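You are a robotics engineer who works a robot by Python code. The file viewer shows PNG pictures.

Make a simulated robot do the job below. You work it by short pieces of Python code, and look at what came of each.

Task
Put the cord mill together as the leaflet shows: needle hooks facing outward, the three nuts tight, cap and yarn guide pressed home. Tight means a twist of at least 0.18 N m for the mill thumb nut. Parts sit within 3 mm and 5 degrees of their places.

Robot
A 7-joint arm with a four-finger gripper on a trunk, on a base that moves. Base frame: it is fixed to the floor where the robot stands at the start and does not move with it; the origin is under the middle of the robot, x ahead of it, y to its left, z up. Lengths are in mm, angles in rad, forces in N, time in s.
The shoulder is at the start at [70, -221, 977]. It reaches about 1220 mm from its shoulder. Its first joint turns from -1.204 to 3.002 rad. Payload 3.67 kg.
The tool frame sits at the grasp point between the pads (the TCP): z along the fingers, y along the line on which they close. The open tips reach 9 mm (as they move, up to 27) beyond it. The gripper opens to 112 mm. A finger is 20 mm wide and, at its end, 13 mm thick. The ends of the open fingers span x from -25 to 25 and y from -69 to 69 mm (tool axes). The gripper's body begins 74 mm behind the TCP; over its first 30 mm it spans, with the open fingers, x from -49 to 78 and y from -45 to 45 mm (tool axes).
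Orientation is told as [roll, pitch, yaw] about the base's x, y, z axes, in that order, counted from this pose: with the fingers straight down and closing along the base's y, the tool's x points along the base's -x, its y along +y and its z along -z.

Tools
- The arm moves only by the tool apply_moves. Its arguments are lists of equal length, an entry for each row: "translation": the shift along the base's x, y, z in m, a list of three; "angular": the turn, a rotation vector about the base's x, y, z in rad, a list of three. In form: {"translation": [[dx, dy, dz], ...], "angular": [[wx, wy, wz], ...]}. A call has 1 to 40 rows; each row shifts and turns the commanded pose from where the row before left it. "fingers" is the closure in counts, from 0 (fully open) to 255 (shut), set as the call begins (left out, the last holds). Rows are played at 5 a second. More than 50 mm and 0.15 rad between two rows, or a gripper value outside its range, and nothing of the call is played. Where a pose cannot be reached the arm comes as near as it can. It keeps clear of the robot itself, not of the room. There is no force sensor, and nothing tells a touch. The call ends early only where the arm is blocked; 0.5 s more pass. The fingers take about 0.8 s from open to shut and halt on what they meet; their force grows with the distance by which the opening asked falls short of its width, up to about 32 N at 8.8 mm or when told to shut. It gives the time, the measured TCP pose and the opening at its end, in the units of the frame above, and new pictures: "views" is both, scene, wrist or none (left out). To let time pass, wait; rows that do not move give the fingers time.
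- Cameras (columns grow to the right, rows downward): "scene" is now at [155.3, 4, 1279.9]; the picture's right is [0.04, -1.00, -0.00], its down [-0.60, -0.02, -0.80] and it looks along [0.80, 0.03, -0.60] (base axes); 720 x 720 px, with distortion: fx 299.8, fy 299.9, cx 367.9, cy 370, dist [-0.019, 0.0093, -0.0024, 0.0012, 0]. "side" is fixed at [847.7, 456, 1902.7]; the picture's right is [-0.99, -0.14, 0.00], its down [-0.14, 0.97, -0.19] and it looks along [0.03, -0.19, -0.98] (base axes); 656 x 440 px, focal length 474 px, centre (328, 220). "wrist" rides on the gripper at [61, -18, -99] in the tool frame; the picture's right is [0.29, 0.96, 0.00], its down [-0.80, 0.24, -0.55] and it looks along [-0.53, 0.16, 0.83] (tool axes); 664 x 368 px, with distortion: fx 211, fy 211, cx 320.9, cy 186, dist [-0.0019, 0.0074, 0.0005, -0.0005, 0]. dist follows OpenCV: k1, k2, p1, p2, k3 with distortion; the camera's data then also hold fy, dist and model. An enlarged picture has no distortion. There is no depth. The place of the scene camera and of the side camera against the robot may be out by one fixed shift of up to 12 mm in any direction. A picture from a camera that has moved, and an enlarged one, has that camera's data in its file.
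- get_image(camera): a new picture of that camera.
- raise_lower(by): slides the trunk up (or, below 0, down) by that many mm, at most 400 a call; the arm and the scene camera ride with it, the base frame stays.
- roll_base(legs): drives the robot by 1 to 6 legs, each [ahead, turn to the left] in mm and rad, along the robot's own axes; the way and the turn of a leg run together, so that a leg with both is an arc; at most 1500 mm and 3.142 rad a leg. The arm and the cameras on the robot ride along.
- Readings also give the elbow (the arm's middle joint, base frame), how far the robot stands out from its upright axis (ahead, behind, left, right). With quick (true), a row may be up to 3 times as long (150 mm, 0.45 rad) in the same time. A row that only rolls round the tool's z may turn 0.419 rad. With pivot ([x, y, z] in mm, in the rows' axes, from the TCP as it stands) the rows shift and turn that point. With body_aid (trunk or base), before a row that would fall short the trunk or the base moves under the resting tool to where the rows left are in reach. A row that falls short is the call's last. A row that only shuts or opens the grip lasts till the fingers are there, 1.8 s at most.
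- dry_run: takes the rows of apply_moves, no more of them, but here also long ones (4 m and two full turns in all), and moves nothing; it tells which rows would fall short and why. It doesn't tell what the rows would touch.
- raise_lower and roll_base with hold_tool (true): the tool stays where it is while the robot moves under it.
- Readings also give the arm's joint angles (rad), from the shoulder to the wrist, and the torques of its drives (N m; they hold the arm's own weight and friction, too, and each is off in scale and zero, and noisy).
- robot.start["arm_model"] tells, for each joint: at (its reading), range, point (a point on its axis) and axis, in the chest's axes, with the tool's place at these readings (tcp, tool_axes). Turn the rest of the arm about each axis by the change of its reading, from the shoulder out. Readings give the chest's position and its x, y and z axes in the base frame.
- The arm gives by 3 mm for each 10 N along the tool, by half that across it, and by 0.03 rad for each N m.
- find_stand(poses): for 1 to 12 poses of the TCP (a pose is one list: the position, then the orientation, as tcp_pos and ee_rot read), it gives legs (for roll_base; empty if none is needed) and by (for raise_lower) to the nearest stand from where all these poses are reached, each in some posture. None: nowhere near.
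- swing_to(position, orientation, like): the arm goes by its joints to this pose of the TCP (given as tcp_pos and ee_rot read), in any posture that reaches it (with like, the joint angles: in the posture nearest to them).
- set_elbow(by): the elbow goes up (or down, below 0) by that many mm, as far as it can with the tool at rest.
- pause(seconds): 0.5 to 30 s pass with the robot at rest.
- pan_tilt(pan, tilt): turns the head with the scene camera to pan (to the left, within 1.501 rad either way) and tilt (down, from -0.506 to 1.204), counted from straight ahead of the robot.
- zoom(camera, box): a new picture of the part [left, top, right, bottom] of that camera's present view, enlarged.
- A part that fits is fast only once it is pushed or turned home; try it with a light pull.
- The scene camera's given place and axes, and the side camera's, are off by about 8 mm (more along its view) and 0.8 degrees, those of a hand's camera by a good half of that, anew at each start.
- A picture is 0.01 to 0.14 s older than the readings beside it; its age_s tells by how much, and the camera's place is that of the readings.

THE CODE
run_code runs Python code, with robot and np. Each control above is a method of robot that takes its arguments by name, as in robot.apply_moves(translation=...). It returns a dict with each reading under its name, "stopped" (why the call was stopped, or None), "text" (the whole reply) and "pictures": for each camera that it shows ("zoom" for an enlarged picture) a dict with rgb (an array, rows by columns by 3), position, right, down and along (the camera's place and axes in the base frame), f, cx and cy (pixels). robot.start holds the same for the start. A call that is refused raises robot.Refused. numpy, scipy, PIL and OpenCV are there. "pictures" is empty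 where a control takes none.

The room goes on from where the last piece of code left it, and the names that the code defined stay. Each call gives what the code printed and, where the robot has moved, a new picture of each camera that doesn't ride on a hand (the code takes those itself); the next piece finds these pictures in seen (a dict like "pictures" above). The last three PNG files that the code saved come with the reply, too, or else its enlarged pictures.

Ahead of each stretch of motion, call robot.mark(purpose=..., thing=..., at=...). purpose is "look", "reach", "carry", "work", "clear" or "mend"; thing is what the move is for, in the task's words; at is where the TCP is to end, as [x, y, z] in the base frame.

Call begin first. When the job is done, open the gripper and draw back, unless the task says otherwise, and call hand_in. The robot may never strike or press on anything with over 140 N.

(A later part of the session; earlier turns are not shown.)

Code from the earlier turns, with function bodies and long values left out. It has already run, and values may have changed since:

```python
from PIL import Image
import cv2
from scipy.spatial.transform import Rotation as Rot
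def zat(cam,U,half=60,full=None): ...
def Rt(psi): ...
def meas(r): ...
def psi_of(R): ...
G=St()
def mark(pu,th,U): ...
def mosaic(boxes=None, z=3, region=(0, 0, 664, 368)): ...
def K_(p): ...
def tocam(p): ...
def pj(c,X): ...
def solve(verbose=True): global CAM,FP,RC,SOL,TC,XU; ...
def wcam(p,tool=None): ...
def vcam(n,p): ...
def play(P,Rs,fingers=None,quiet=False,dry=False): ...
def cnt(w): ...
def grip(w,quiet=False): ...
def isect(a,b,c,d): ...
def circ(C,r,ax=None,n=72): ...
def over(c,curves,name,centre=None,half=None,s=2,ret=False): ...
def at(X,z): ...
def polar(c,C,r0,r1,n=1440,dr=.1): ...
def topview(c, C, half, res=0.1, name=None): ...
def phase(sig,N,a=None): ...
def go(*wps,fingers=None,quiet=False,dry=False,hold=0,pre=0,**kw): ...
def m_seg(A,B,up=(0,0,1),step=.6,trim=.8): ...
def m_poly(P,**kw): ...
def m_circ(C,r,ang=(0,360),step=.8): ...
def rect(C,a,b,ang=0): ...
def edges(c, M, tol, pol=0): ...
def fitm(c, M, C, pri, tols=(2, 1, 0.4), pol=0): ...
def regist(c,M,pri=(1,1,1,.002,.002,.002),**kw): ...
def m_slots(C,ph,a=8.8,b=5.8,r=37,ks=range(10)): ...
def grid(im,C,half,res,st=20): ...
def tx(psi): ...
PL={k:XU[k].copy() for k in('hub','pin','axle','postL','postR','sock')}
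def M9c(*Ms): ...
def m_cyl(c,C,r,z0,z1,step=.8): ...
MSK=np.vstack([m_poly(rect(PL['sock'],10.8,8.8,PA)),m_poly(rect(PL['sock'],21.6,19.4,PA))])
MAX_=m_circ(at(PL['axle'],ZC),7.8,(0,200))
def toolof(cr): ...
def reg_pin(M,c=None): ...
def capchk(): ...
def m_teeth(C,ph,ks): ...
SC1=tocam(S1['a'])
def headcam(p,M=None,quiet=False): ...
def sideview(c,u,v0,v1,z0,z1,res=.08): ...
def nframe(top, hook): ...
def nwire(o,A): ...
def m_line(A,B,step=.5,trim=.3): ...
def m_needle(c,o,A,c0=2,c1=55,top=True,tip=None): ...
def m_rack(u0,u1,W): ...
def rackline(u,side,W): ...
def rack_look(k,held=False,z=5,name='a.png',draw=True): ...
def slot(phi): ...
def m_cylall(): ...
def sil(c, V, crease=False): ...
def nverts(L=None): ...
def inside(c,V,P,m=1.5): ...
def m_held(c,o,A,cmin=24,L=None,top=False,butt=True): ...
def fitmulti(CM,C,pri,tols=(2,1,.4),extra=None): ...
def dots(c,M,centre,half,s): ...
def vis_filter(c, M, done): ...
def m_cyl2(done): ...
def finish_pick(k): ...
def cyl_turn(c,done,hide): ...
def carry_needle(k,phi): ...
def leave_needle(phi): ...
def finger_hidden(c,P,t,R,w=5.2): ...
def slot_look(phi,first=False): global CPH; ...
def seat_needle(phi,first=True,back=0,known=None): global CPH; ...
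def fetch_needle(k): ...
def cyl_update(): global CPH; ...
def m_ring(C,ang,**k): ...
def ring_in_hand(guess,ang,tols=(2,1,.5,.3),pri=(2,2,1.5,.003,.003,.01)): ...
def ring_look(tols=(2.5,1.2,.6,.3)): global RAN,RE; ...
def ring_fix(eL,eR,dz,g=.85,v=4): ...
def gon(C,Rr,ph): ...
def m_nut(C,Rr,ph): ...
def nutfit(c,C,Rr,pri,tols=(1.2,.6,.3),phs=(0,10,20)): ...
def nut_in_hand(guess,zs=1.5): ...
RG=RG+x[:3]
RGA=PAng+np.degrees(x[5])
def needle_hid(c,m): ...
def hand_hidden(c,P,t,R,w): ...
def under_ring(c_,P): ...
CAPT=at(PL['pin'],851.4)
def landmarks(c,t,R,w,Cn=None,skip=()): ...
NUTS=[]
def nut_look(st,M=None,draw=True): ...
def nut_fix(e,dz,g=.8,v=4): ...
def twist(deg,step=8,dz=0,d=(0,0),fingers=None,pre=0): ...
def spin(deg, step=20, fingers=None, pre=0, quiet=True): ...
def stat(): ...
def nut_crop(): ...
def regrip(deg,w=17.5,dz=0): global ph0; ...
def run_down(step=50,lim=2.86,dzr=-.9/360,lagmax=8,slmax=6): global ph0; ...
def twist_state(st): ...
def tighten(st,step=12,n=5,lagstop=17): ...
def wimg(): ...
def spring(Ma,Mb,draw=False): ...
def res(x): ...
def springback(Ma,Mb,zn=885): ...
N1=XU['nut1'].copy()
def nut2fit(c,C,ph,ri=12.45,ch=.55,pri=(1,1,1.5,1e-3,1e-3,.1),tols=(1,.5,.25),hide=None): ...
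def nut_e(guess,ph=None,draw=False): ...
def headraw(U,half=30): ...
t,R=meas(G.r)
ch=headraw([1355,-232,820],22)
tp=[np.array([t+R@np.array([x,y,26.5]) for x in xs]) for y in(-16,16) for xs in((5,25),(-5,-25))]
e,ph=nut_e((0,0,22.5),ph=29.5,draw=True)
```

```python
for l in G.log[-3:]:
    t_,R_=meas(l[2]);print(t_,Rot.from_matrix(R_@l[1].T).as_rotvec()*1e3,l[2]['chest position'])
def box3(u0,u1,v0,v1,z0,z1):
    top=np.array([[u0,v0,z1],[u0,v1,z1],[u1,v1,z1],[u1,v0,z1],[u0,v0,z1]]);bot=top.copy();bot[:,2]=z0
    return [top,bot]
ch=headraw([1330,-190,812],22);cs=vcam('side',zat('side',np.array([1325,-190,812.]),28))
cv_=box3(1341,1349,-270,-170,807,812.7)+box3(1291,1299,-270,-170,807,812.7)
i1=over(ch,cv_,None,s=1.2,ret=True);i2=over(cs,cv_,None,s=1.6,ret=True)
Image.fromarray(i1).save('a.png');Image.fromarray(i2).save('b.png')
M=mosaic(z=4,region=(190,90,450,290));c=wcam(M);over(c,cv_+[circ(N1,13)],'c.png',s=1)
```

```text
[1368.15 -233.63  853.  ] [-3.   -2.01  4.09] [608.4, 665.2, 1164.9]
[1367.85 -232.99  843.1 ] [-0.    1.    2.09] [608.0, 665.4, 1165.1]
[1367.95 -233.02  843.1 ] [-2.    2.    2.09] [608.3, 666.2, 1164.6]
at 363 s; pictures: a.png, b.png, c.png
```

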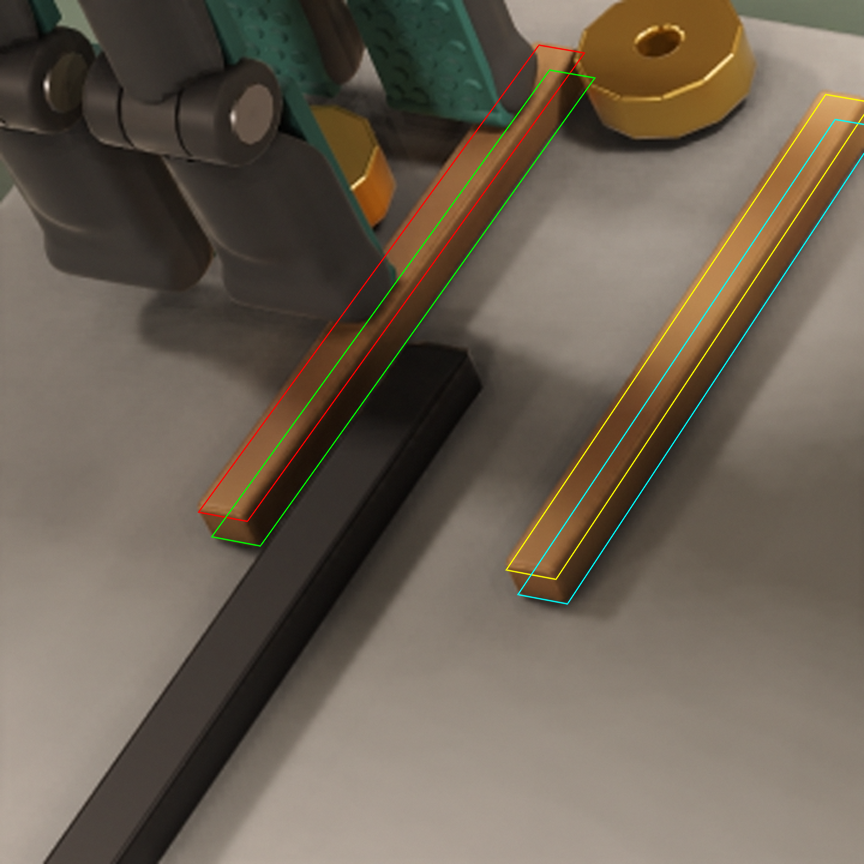

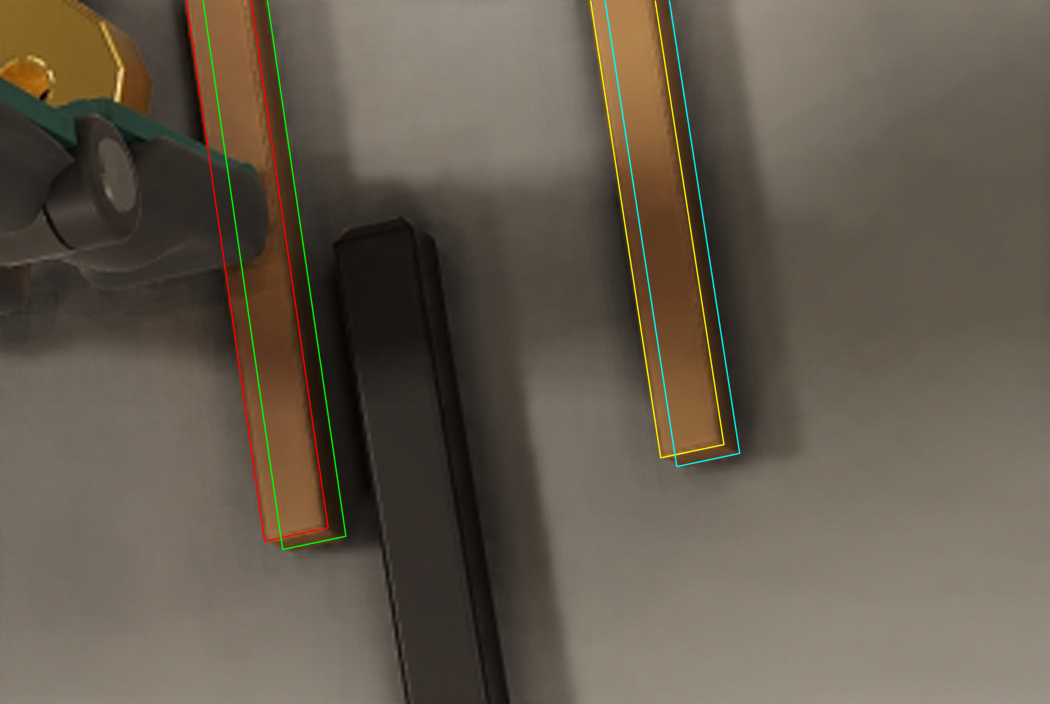

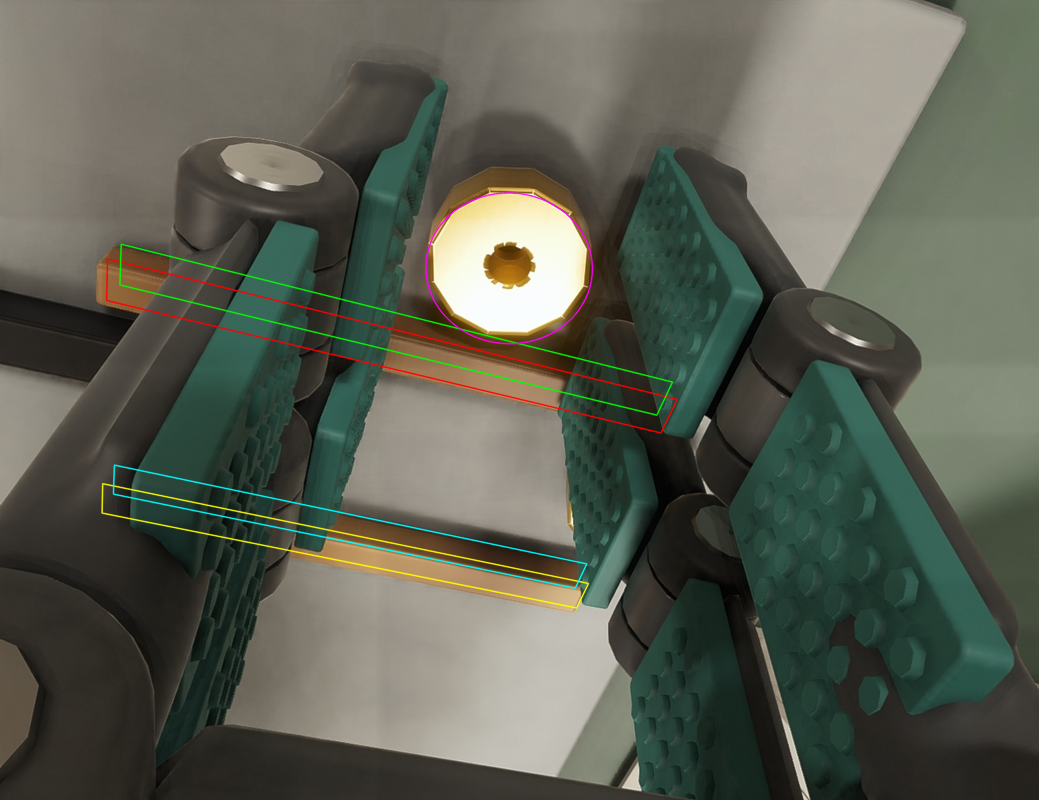

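```python
t,R=meas(G.r)
ch=headraw([1345,-218,816],8);cs=vcam('side',zat('side',np.array([1345,-215,816.]),10))
cor=t+R@np.array([-25,-15.7,26.5]);cor2=t+R@np.array([-25,15.7,26.5]);print(cor,cor2)
if abs(cor[1]+217)>5: cor=cor2
cur=[np.array([cor,cor+(20,0,0)]),np.array([cor,cor+(0,0,20)]),np.array([cor-(0,0,3.9)]),np.array([cor,cor+(0,13,0)])]+box3(1341,1349,-270,-170,807,812.7)[:1]
i1=over(ch,cur,None,s=1,ret=True);i2=over(cs,cur,None,s=720/cs['rgb'].shape[0],ret=True)
Image.fromarray(np.hstack([i1,i2[:720]])).save('a.png')
```

```text
[1342.86 -217.43  816.62] [1342.93 -248.83  816.68]
at 363 s; pictures: a.png
```

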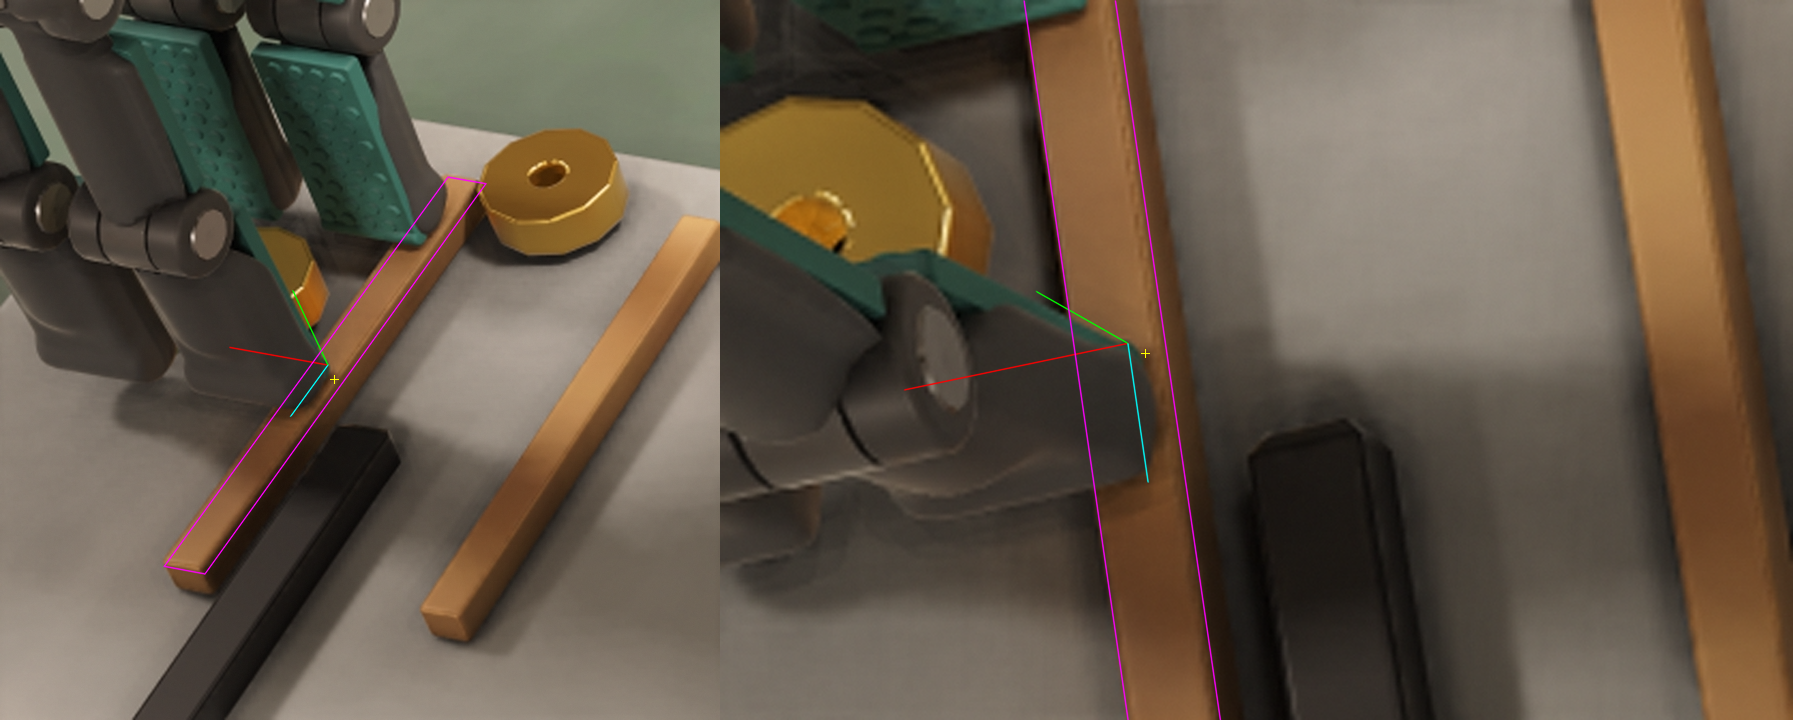

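```python
t,R=meas(G.r);w=G.r['grip_width']
# rail model from head + side
def rail_m(u0,u1,v0=-270,v1=-170,z=812.7):
    return M9c(m_line((u0,v0,z),(u0,v1,z)),m_line((u1,v0,z),(u1,v1,z)),m_line((u0,v0,z),(u1,v0,z),.2),m_line((u0,v1,z),(u1,v1,z),.2))
M=mosaic(z=5,region=(190,90,450,290));c=wcam(M)
m=M9c(m_line((1341,-270,812.5),(1341,-170,812.5)),m_line((1291,-270,812.5),(1291,-170,812.5)),m_line((1349,-270,807),(1349,-170,807)),m_line((1299,-270,807),(1299,-170,807)),
      m_line((1341,-170,812.5),(1349,-170,812.5),.15),m_line((1291,-270,812.5),(1299,-270,812.5),.15))
m=m[~hand_hidden(c,m[:,:3],t,R,w)]
for dz in (0,2,4):
    c1=dict(c,t=c['t']-(0,0,dz));cr,x,q=regist(c1,m,pri=(2,2,3,.002,.002,.002),tols=(2,1,.5));t2,R2=toolof(cr);print(t2-t,q,len(m),'nut top in tool',R2.T@(N1-t2))
i1=over(cr,box3(1341,1349,-270,-170,807,812.7)+box3(1291,1299,-270,-170,807,812.7)+[np.vstack([gon(N1,12.45,29.5)]*2)],None,s=1,ret=True)
for p_ in pj(cr,m[:,:3]): cv2.circle(i1,tuple(int(v) for v in p_),2,(255,255,255),-1)
Image.fromarray(i1).save('a.png')
```

```text
[-1.95 -0.   -3.77] 0.67 116 nut top in tool [ 2.31 -0.3  19.87]
[-2.03 -0.   -3.9 ] 0.68 116 nut top in tool [ 2.39 -0.3  19.74]
[-2.09 -0.   -4.  ] 0.68 116 nut top in tool [ 2.45 -0.3  19.64]
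at 363 s; pictures: a.png
```

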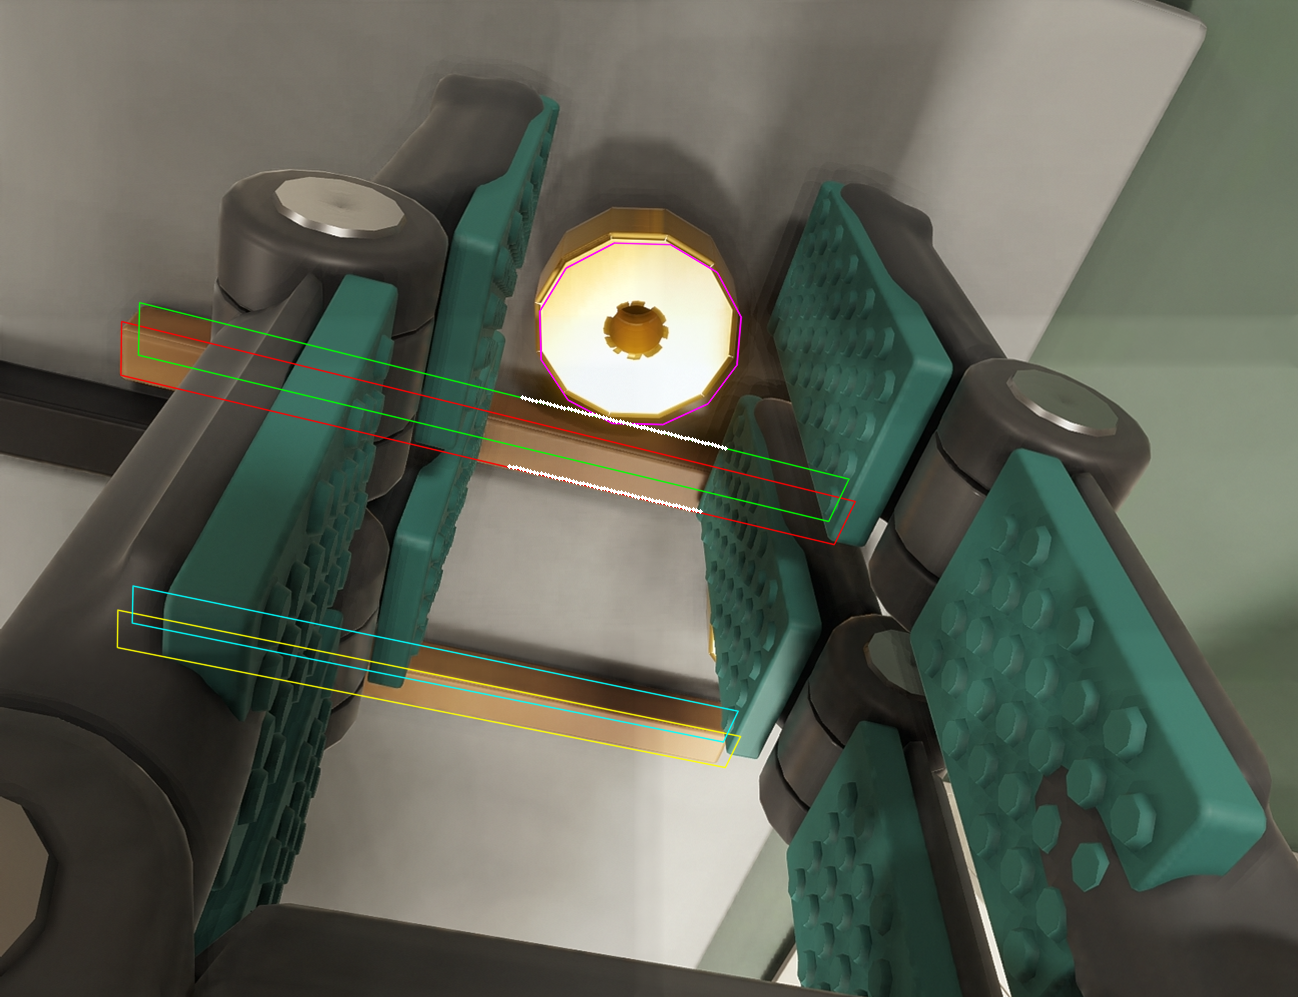

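```python
go((G.p+(0,0,5.5),0),v=3,vstart=2,vend=2,quiet=True);stat();print(G.r['joint torques'])
grip(0)
e,ph,q,img=nut_in_hand((0.2,-.2,22))
ray=e-TC;print('by y=-0.22:',TC+ray*(-.22-TC[1])/ray[1])
Image.fromarray(nut_crop()).save('b.png')
ch=headraw([1360,-232,816],14);over(ch,[circ(N1,13)],'a.png',s=1)
```

```text
psi 0.0 q7 0.038 tq7 0.40 tq3 22.4 lag 2.1 mrad w 31.4 err [-1.67 -1.06 -1.3 ]
[57.93, 2.59, 22.4, -2.1, -0.36, 0.13, 0.4]
t 365.1 tcp [1366.41 -234.27  843.6 ] err [-1.94 -1.5  -0.9 ] rot err mrad [-0.99 -2.    9.09] w 24.3 q [1.66 0.09 1.21 1.21 1.78 1.28 0.03] stop None
nut in tool [ 0.24  0.55 22.9 ] phase 27.0 0.45
by y=-0.22: [ 3.08 -0.22 16.97]
at 365 s; pictures: scene, side, b.png, a.png
```

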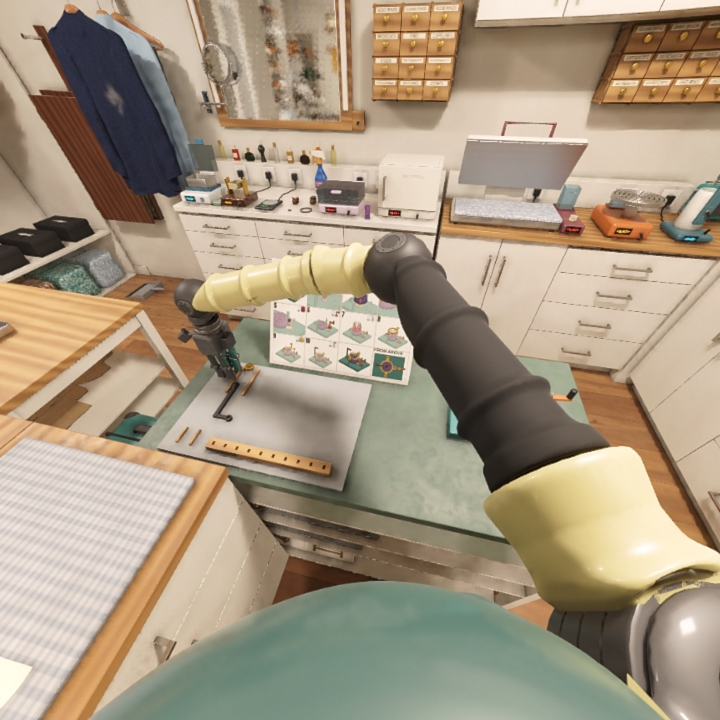

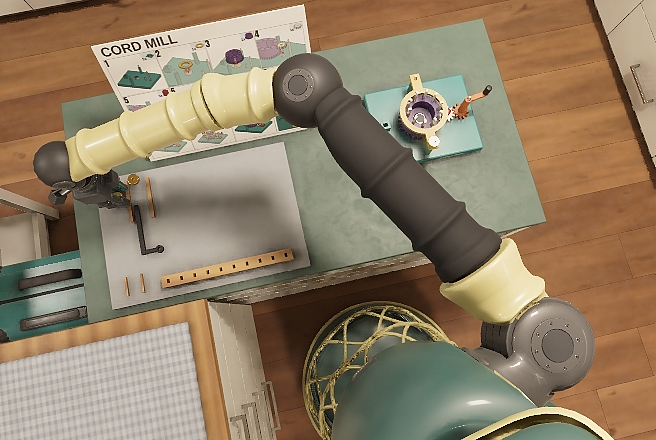

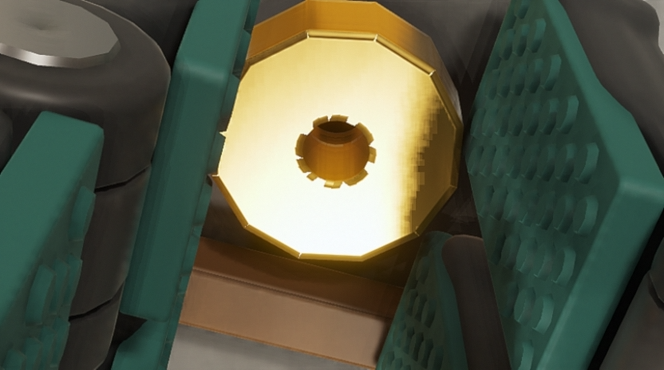

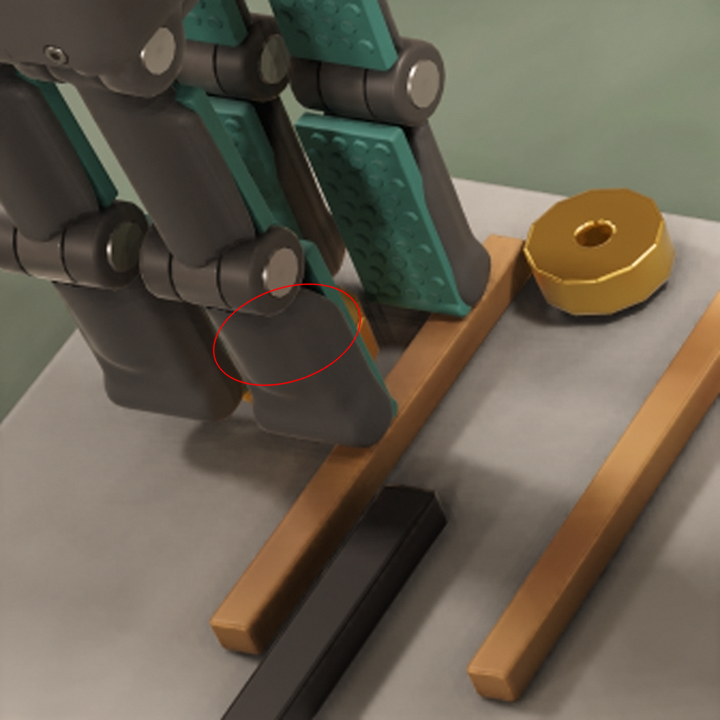

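```python
mark('mend','second nut',G.p+(2.6,0.3,0.3))
play([G.p,G.p+(1.3,.15,.3),G.p+(2.6,.3,.3)],[G.R]*3,fingers=cnt(29.5),quiet=True);stat()
e,ph,q,img=nut_in_hand((0.2,-.2,21))
ray=e-TC
for z in(20,22,24): print(TC+ray*(z-TC[2])/ray[2])
Image.fromarray(nut_crop()).save('b.png')
```

```text
psi 0.0 q7 0.028 tq7 0.26 tq3 22.7 lag 9.1 mrad w 29.4 err [-1.   -1.73 -1.3 ]
nut in tool [-1.46  0.51 26.66] phase 27.3 0.64
[ 1.73 -0.33 20.  ]
[ 0.77 -0.08 22.  ]
[-0.19  0.18 24.  ]
at 366 s; pictures: scene, side, b.png
```

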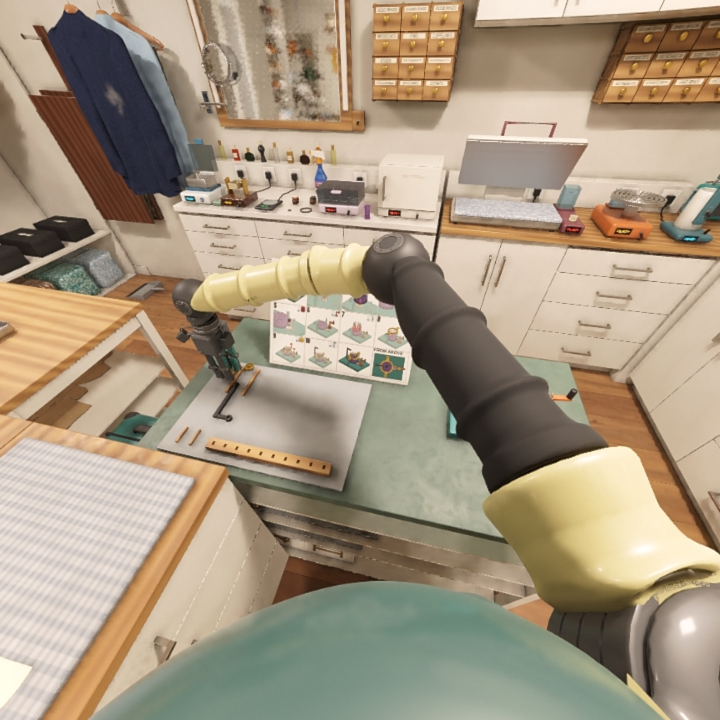

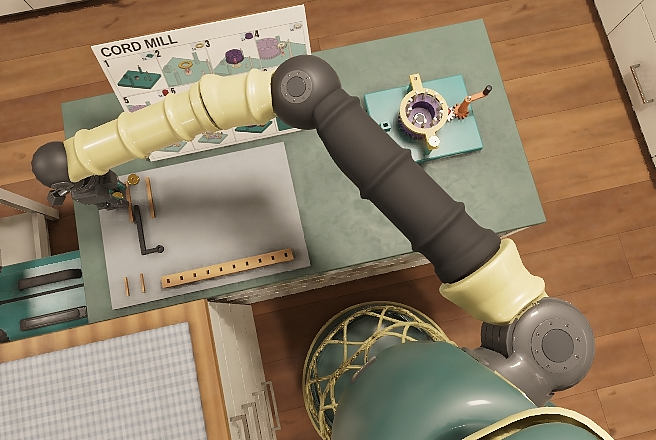

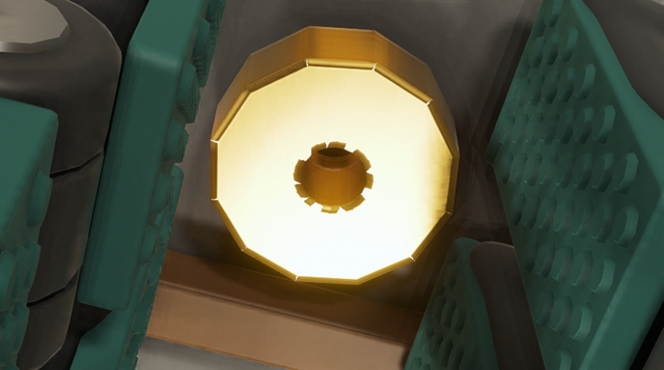

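```python
mark('reach','second nut',G.p+(.9,0,0))
play([G.p+(.9,0,0)],[G.R],quiet=True)
grip(0)
e,ph,q,img=nut_in_hand((0.2,-.2,21))
ray=e-TC
for z in(20,21,22): print(TC+ray*(z-TC[2])/ray[2])
Image.fromarray(nut_crop()).save('b.png')
```

```text
t 368.0 tcp [1370.83 -233.03  842.6 ] err [-1.03 -0.56 -2.2 ] rot err mrad [-0.02  4.    8.09] w 21.8 q [1.66 0.08 1.22 1.2  1.78 1.28 0.03] stop None
nut in tool [-1.33  0.23 26.47] phase 13.9 0.78
[ 1.77 -0.57 20.  ]
[ 1.29 -0.45 21.  ]
[ 0.82 -0.32 22.  ]
at 368 s; pictures: scene, side, b.png
```

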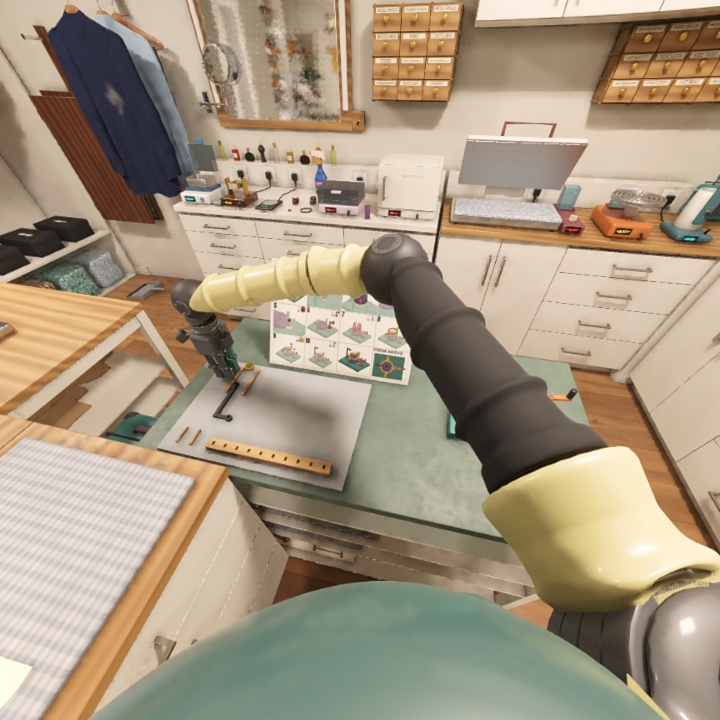

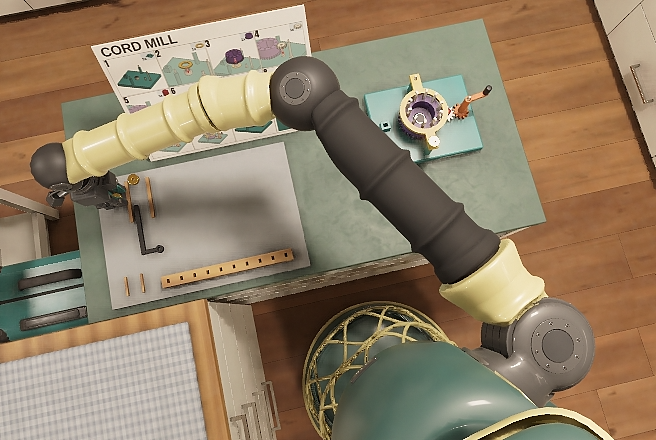

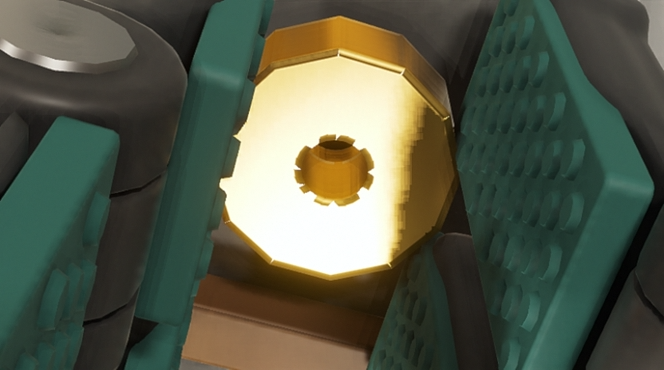

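```python
NE=np.array([0.25,-.2,23.2]);S=PL['postR'];psR=134.
OFFM=np.array([-1.8,-.9,-4.8])
HR=S+(0,0,15.5)-Rt(psR)@NE-OFFM
mark('carry','second nut',HR)
go((G.p+(0,0,22),0),v=12,vstart=4,vend=10,quiet=True);stat()
e2,ph2,q,img=nut_in_hand((0.2,-.2,23));print(TC+(e2-TC)*(23.2-TC[2])/(e2-TC)[2])
Image.fromarray(nut_crop()).save('b.png')
wp=[(G.p+(-15,0,70),8),(np.array([820,-285,978.]),115),(at(HR,975),psR),(HR,psR)]
print(go(*wp,dry=True,rnd=35)['text'])
```

```text
psi 0.0 q7 0.026 tq7 0.49 tq3 24.0 lag 8.1 mrad w 21.8 err [-1.79 -0.6  -3.6 ]
nut in tool [-2.72  0.53 30.1 ] phase 13.6 0.91
[ 0.56 -0.32 23.2 ]
every row is in reach
at 369 s; pictures: scene, side, b.png
```

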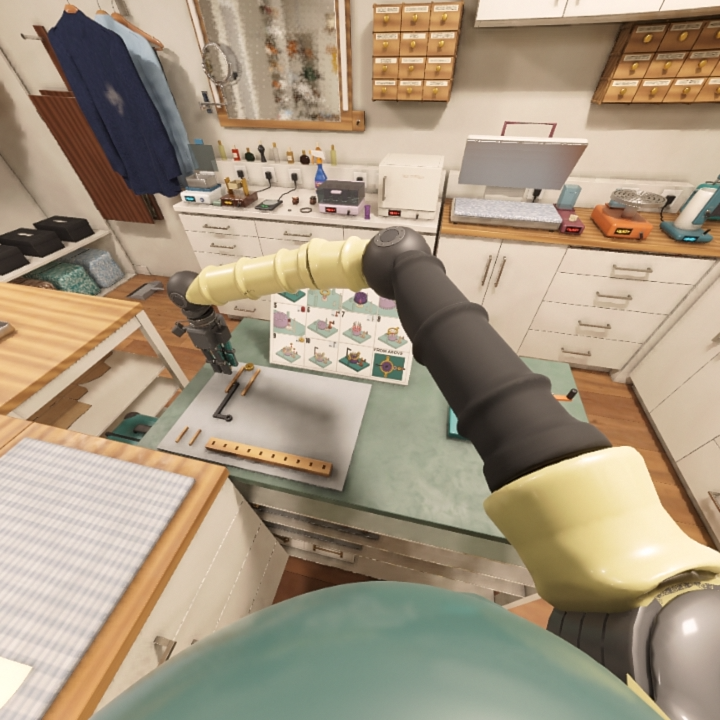

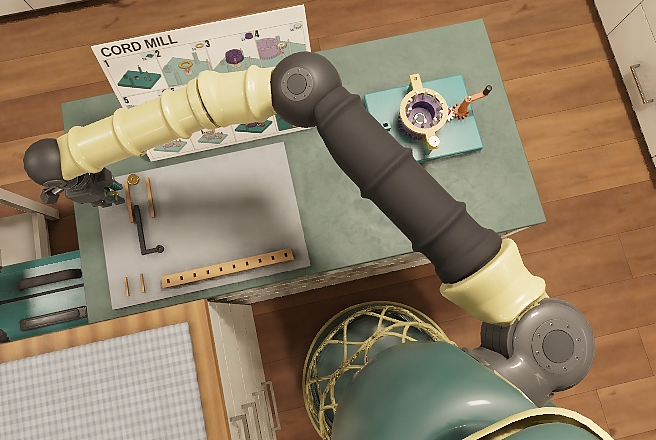

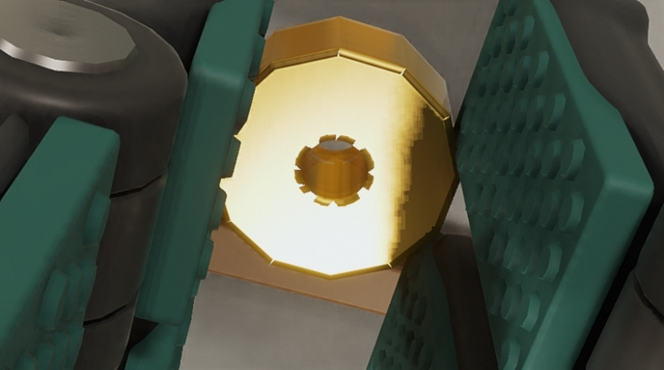

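```python
go(*wp,rnd=35,v=42,vstart=12,vend=4,acc=10)
e2,ph2,q,img=nut_in_hand((0.2,-.2,23));print(TC+(e2-TC)*(23.2-TC[2])/(e2-TC)[2])
d=nut_look('postR')
Image.fromarray(nut_crop()).save('b.png')
```

```text
t 374.3 tcp [ 631.29 -345.56  939.6 ] err [-2.95 -0.4  -1.77] rot err mrad [ 5.63 -1.5   3.34] w 21.8 q [ 1.97  1.52  1.18  2.05  1.59  1.57 -2.86] stop None
nut in tool [ 0.15 -0.15 23.9 ] phase 13.8 0.91
[ 0.49 -0.23 23.2 ]
reg 0.76 763 off [-0.99 -1.91 -3.43] NUT TOP-STUD [ 0.86 -0.77 16.87] tilt [ 2.24 10.45] q7 -2.859 tq [26.91  0.22]
at 374 s; pictures: scene, side, a.png, b.png
```

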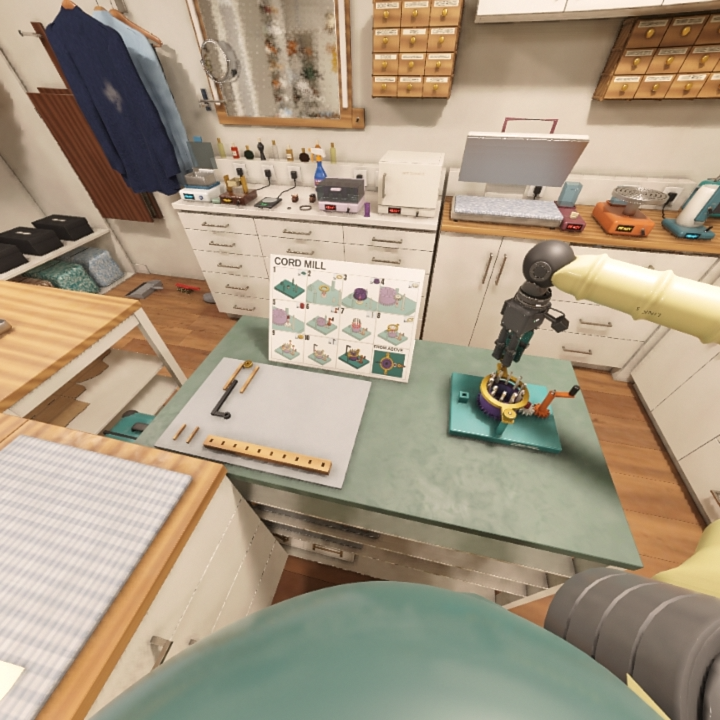

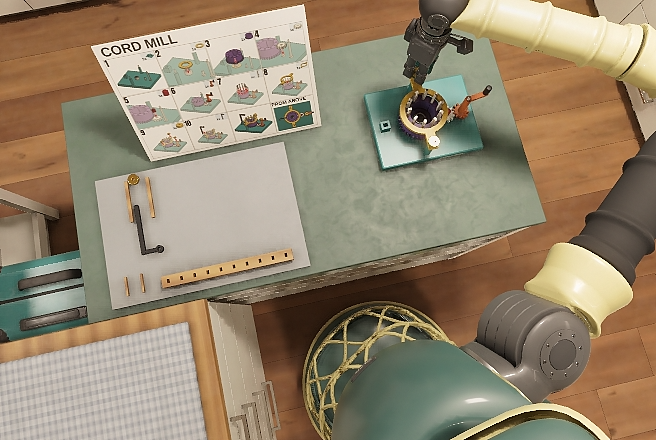

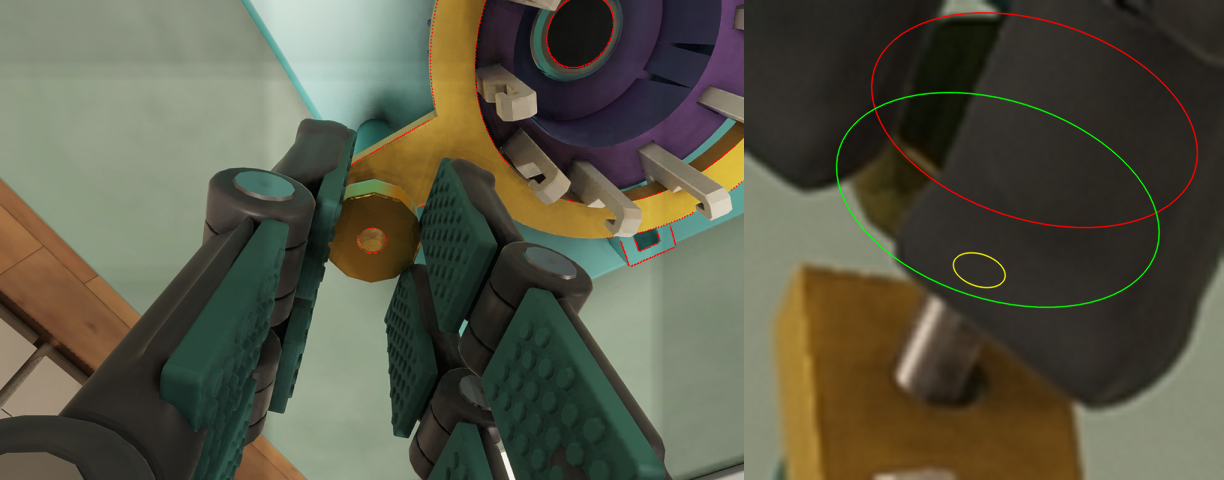

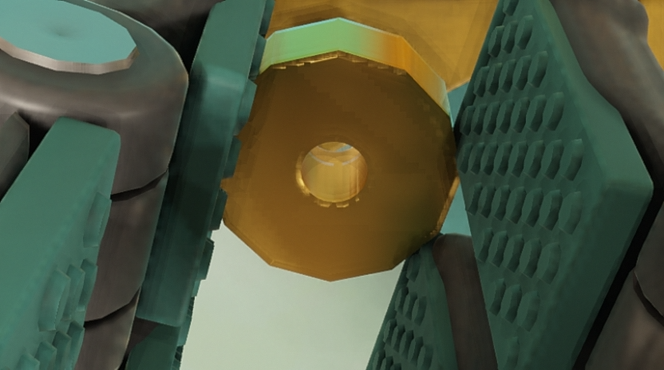

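```python
NE=np.array([0.15,-.15,23.9]);d=nut_look('postR',draw=False)
nut_fix(d,3.2)
d=nut_look('postR')
```

```text
reg 0.76 763 off [-0.99 -1.91 -3.43] NUT TOP-STUD [ 0.97 -0.8  16.17] tilt [ 2.21 10.45] q7 -2.859 tq [26.91  0.22]
reg 0.75 747 off [ 0.58 -2.35 -3.38] NUT TOP-STUD [ 1.77 -0.6  13.02] tilt [ 2.35 10.6 ] q7 -2.857 tq [26.34  0.22]
at 375 s; pictures: scene, side, a.png
```

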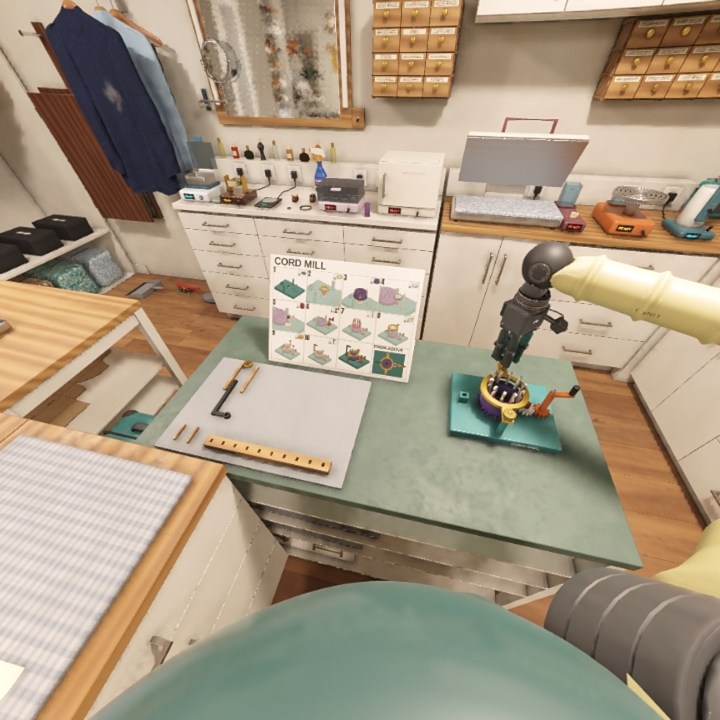

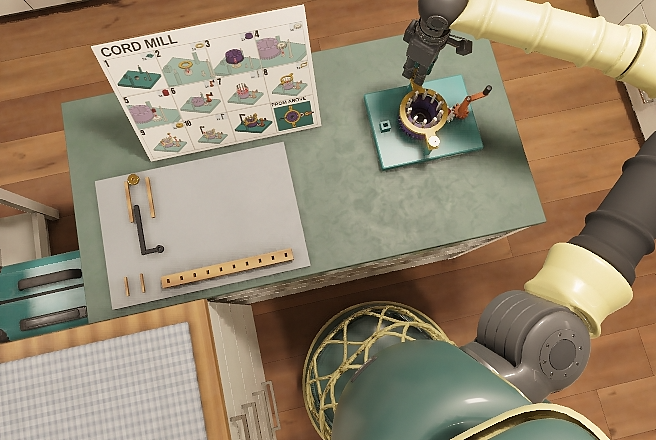

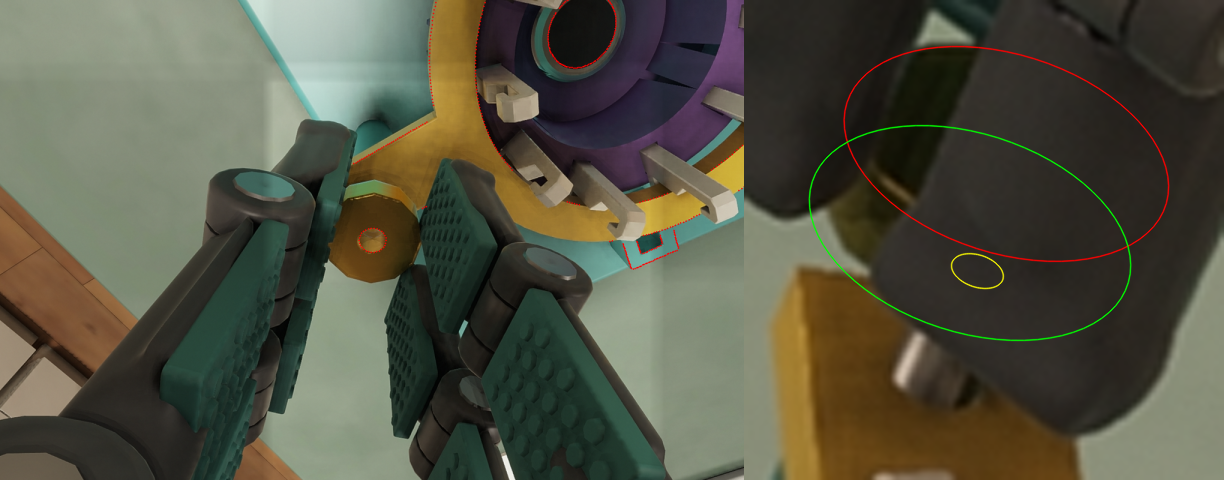

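```python
print(meas(G.r)[0]-G.p)
pm=zat('scene',np.array([632,-266,880.]),60);ch=headcam(pm,M9c(MSK,MAX_,m_circ(CAPT,3.65,step=.2)),False)
cs=vcam('side',zat('side',np.array([632,-266,880.]),82))
t2,R2=G.last['t'],G.last['R'];w=G.r['grip_width']
mr=m_ring(RG,RGA,hr=.01);mr=mr[~hand_hidden(ch,mr[:,:3],t2,R2,w)&~inside(ch,np.vstack([circ(NUTS[0],13.3),circ(NUTS[0]-(0,0,10),13.3)]),mr[:,:3],3)];mr=needle_hid(ch,mr)
x,q=fitm(ch,mr,PL['postL'],(.5,.5,.3,1e-4,1e-4,.02),tols=(1.5,.7,.4));print('ring about postL',x[:3],x[5]*1e3,q)
S=PL['postR'];Cn=t2+R2@NE
pm2=zat('scene',S+(0,0,3),60);
g1=gon(Cn-(0,0,.55),13,psi_of(R2)+13.8);g2=gon(Cn-(0,0,8),13,psi_of(R2)+13.8)
i1=over(ch,[np.vstack([g1,g1[:1]]),np.vstack([g2,g2[:1]]),circ(S-(0,0,12),3),np.array([S-(3,0,12),S-(3,0,0),S+(3,0,0),S+(3,0,-12)])],None,S,52,7,True)
i2=cv2.resize(dots(ch,mr[:,:3],np.array([632,-266,885.]),(300,300),1),(728,728))
Image.fromarray(np.hstack([i1,i2])).save('a.png')
```

```text
[-0.19 -0.29 -1.77]
headreg [0.82 1.48 1.41 0.06 1.76 1.06] 0.68 moved [-0.84 -0.54  2.7 ]
ring about postL [ 0.47 -0.11 -0.45] -5.574878978416637 0.94
at 375 s; pictures: a.png
```

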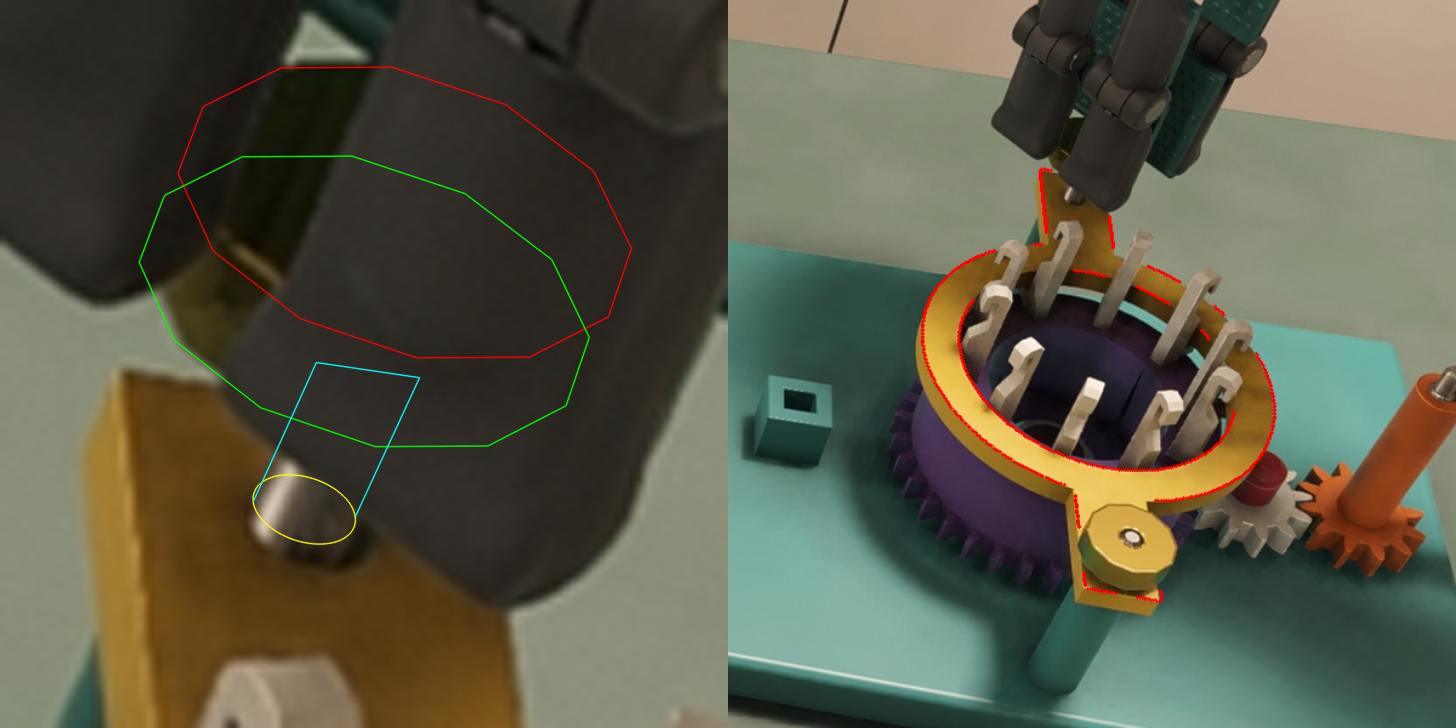

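```python
RG=RG+np.array([0.0,-.1,0]);RGA=RGA-0.33
d=nut_look('postR',draw=False)
go((G.p+(-1.0,.35,-.3),G.psi),v=1,vstart=1,vend=1,quiet=True)
d=nut_look('postR')
```

```text
reg 0.68 753 off [ 0.21 -2.6  -3.87] NUT TOP-STUD [ 1.42 -0.76 12.53] tilt [ 3.54 14.04] q7 -2.857 tq [26.34  0.22]
reg 0.7 745 off [ 0.4  -2.67 -4.4 ] NUT TOP-STUD [ 0.6  -0.47 11.7 ] tilt [ 3.12 14.45] q7 -2.859 tq [25.24  0.46]
at 376 s; pictures: scene, side, a.png
```

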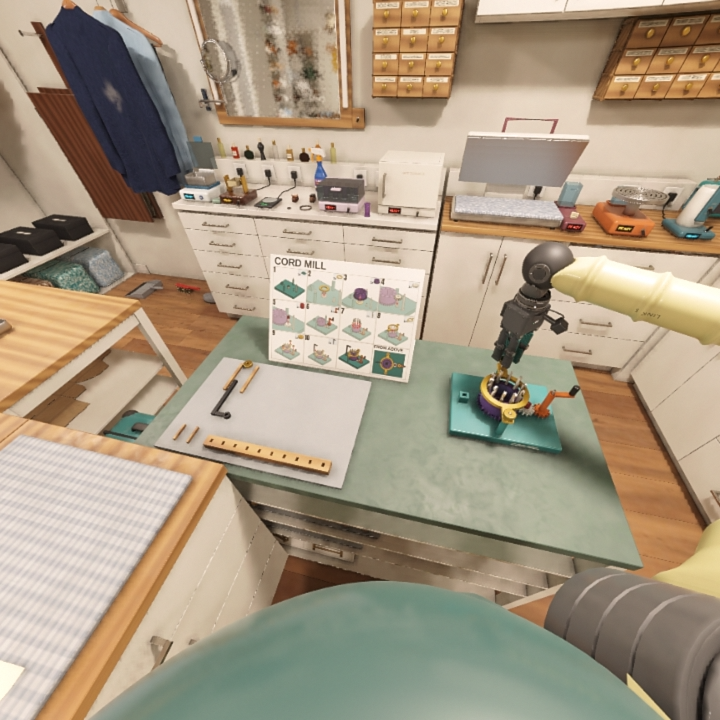

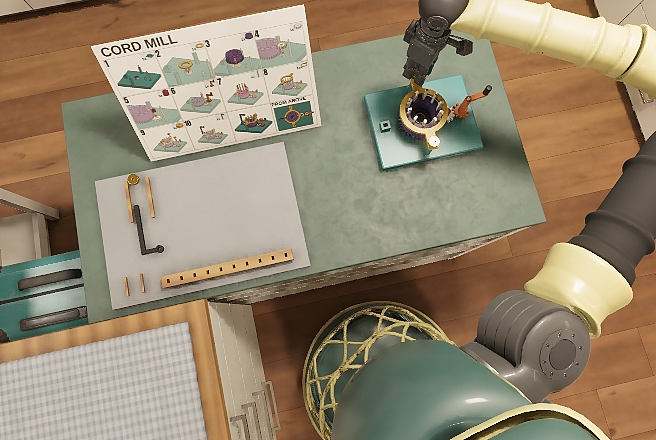

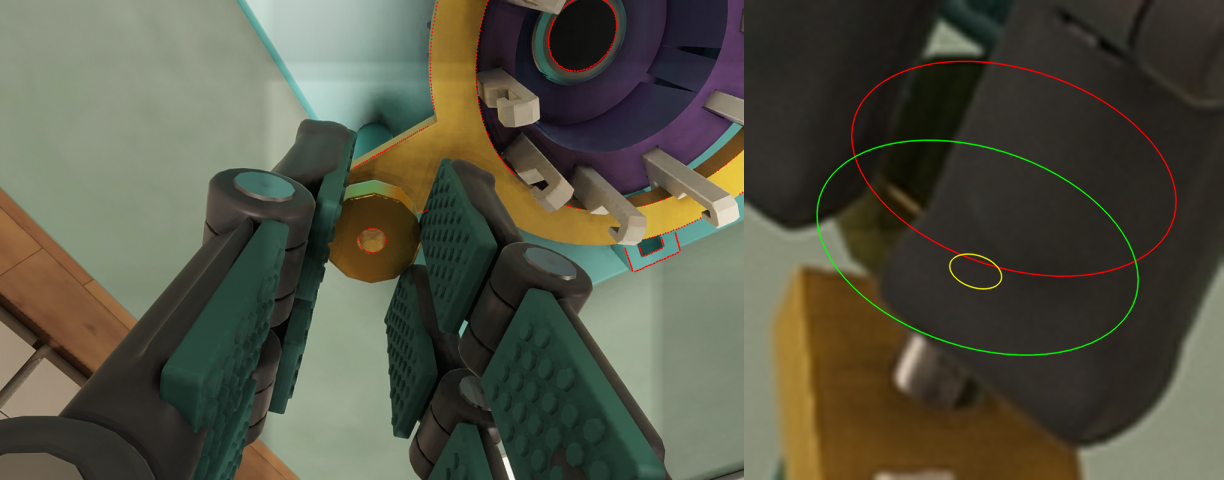

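```python
mark('carry','second nut',G.p+(0,0,-10))
go((G.p+(-.2,.2,-5),G.psi),v=2.5,vstart=2,vend=2,quiet=True);stat()
d=nut_look('postR')
Image.fromarray(nut_crop()).save('b.png')
```

```text
psi 134.0 q7 -2.859 tq7 0.32 tq3 24.7 lag 3.3 mrad w 21.8 err [ 0.39 -1.35 -0.87]
reg 0.7 725 off [ 0.57 -3.08 -3.66] NUT TOP-STUD [ 0.56 -0.68  7.44] tilt [ 2.33 14.63] q7 -2.859 tq [24.71  0.32]
at 377 s; pictures: scene, side, a.png, b.png
```

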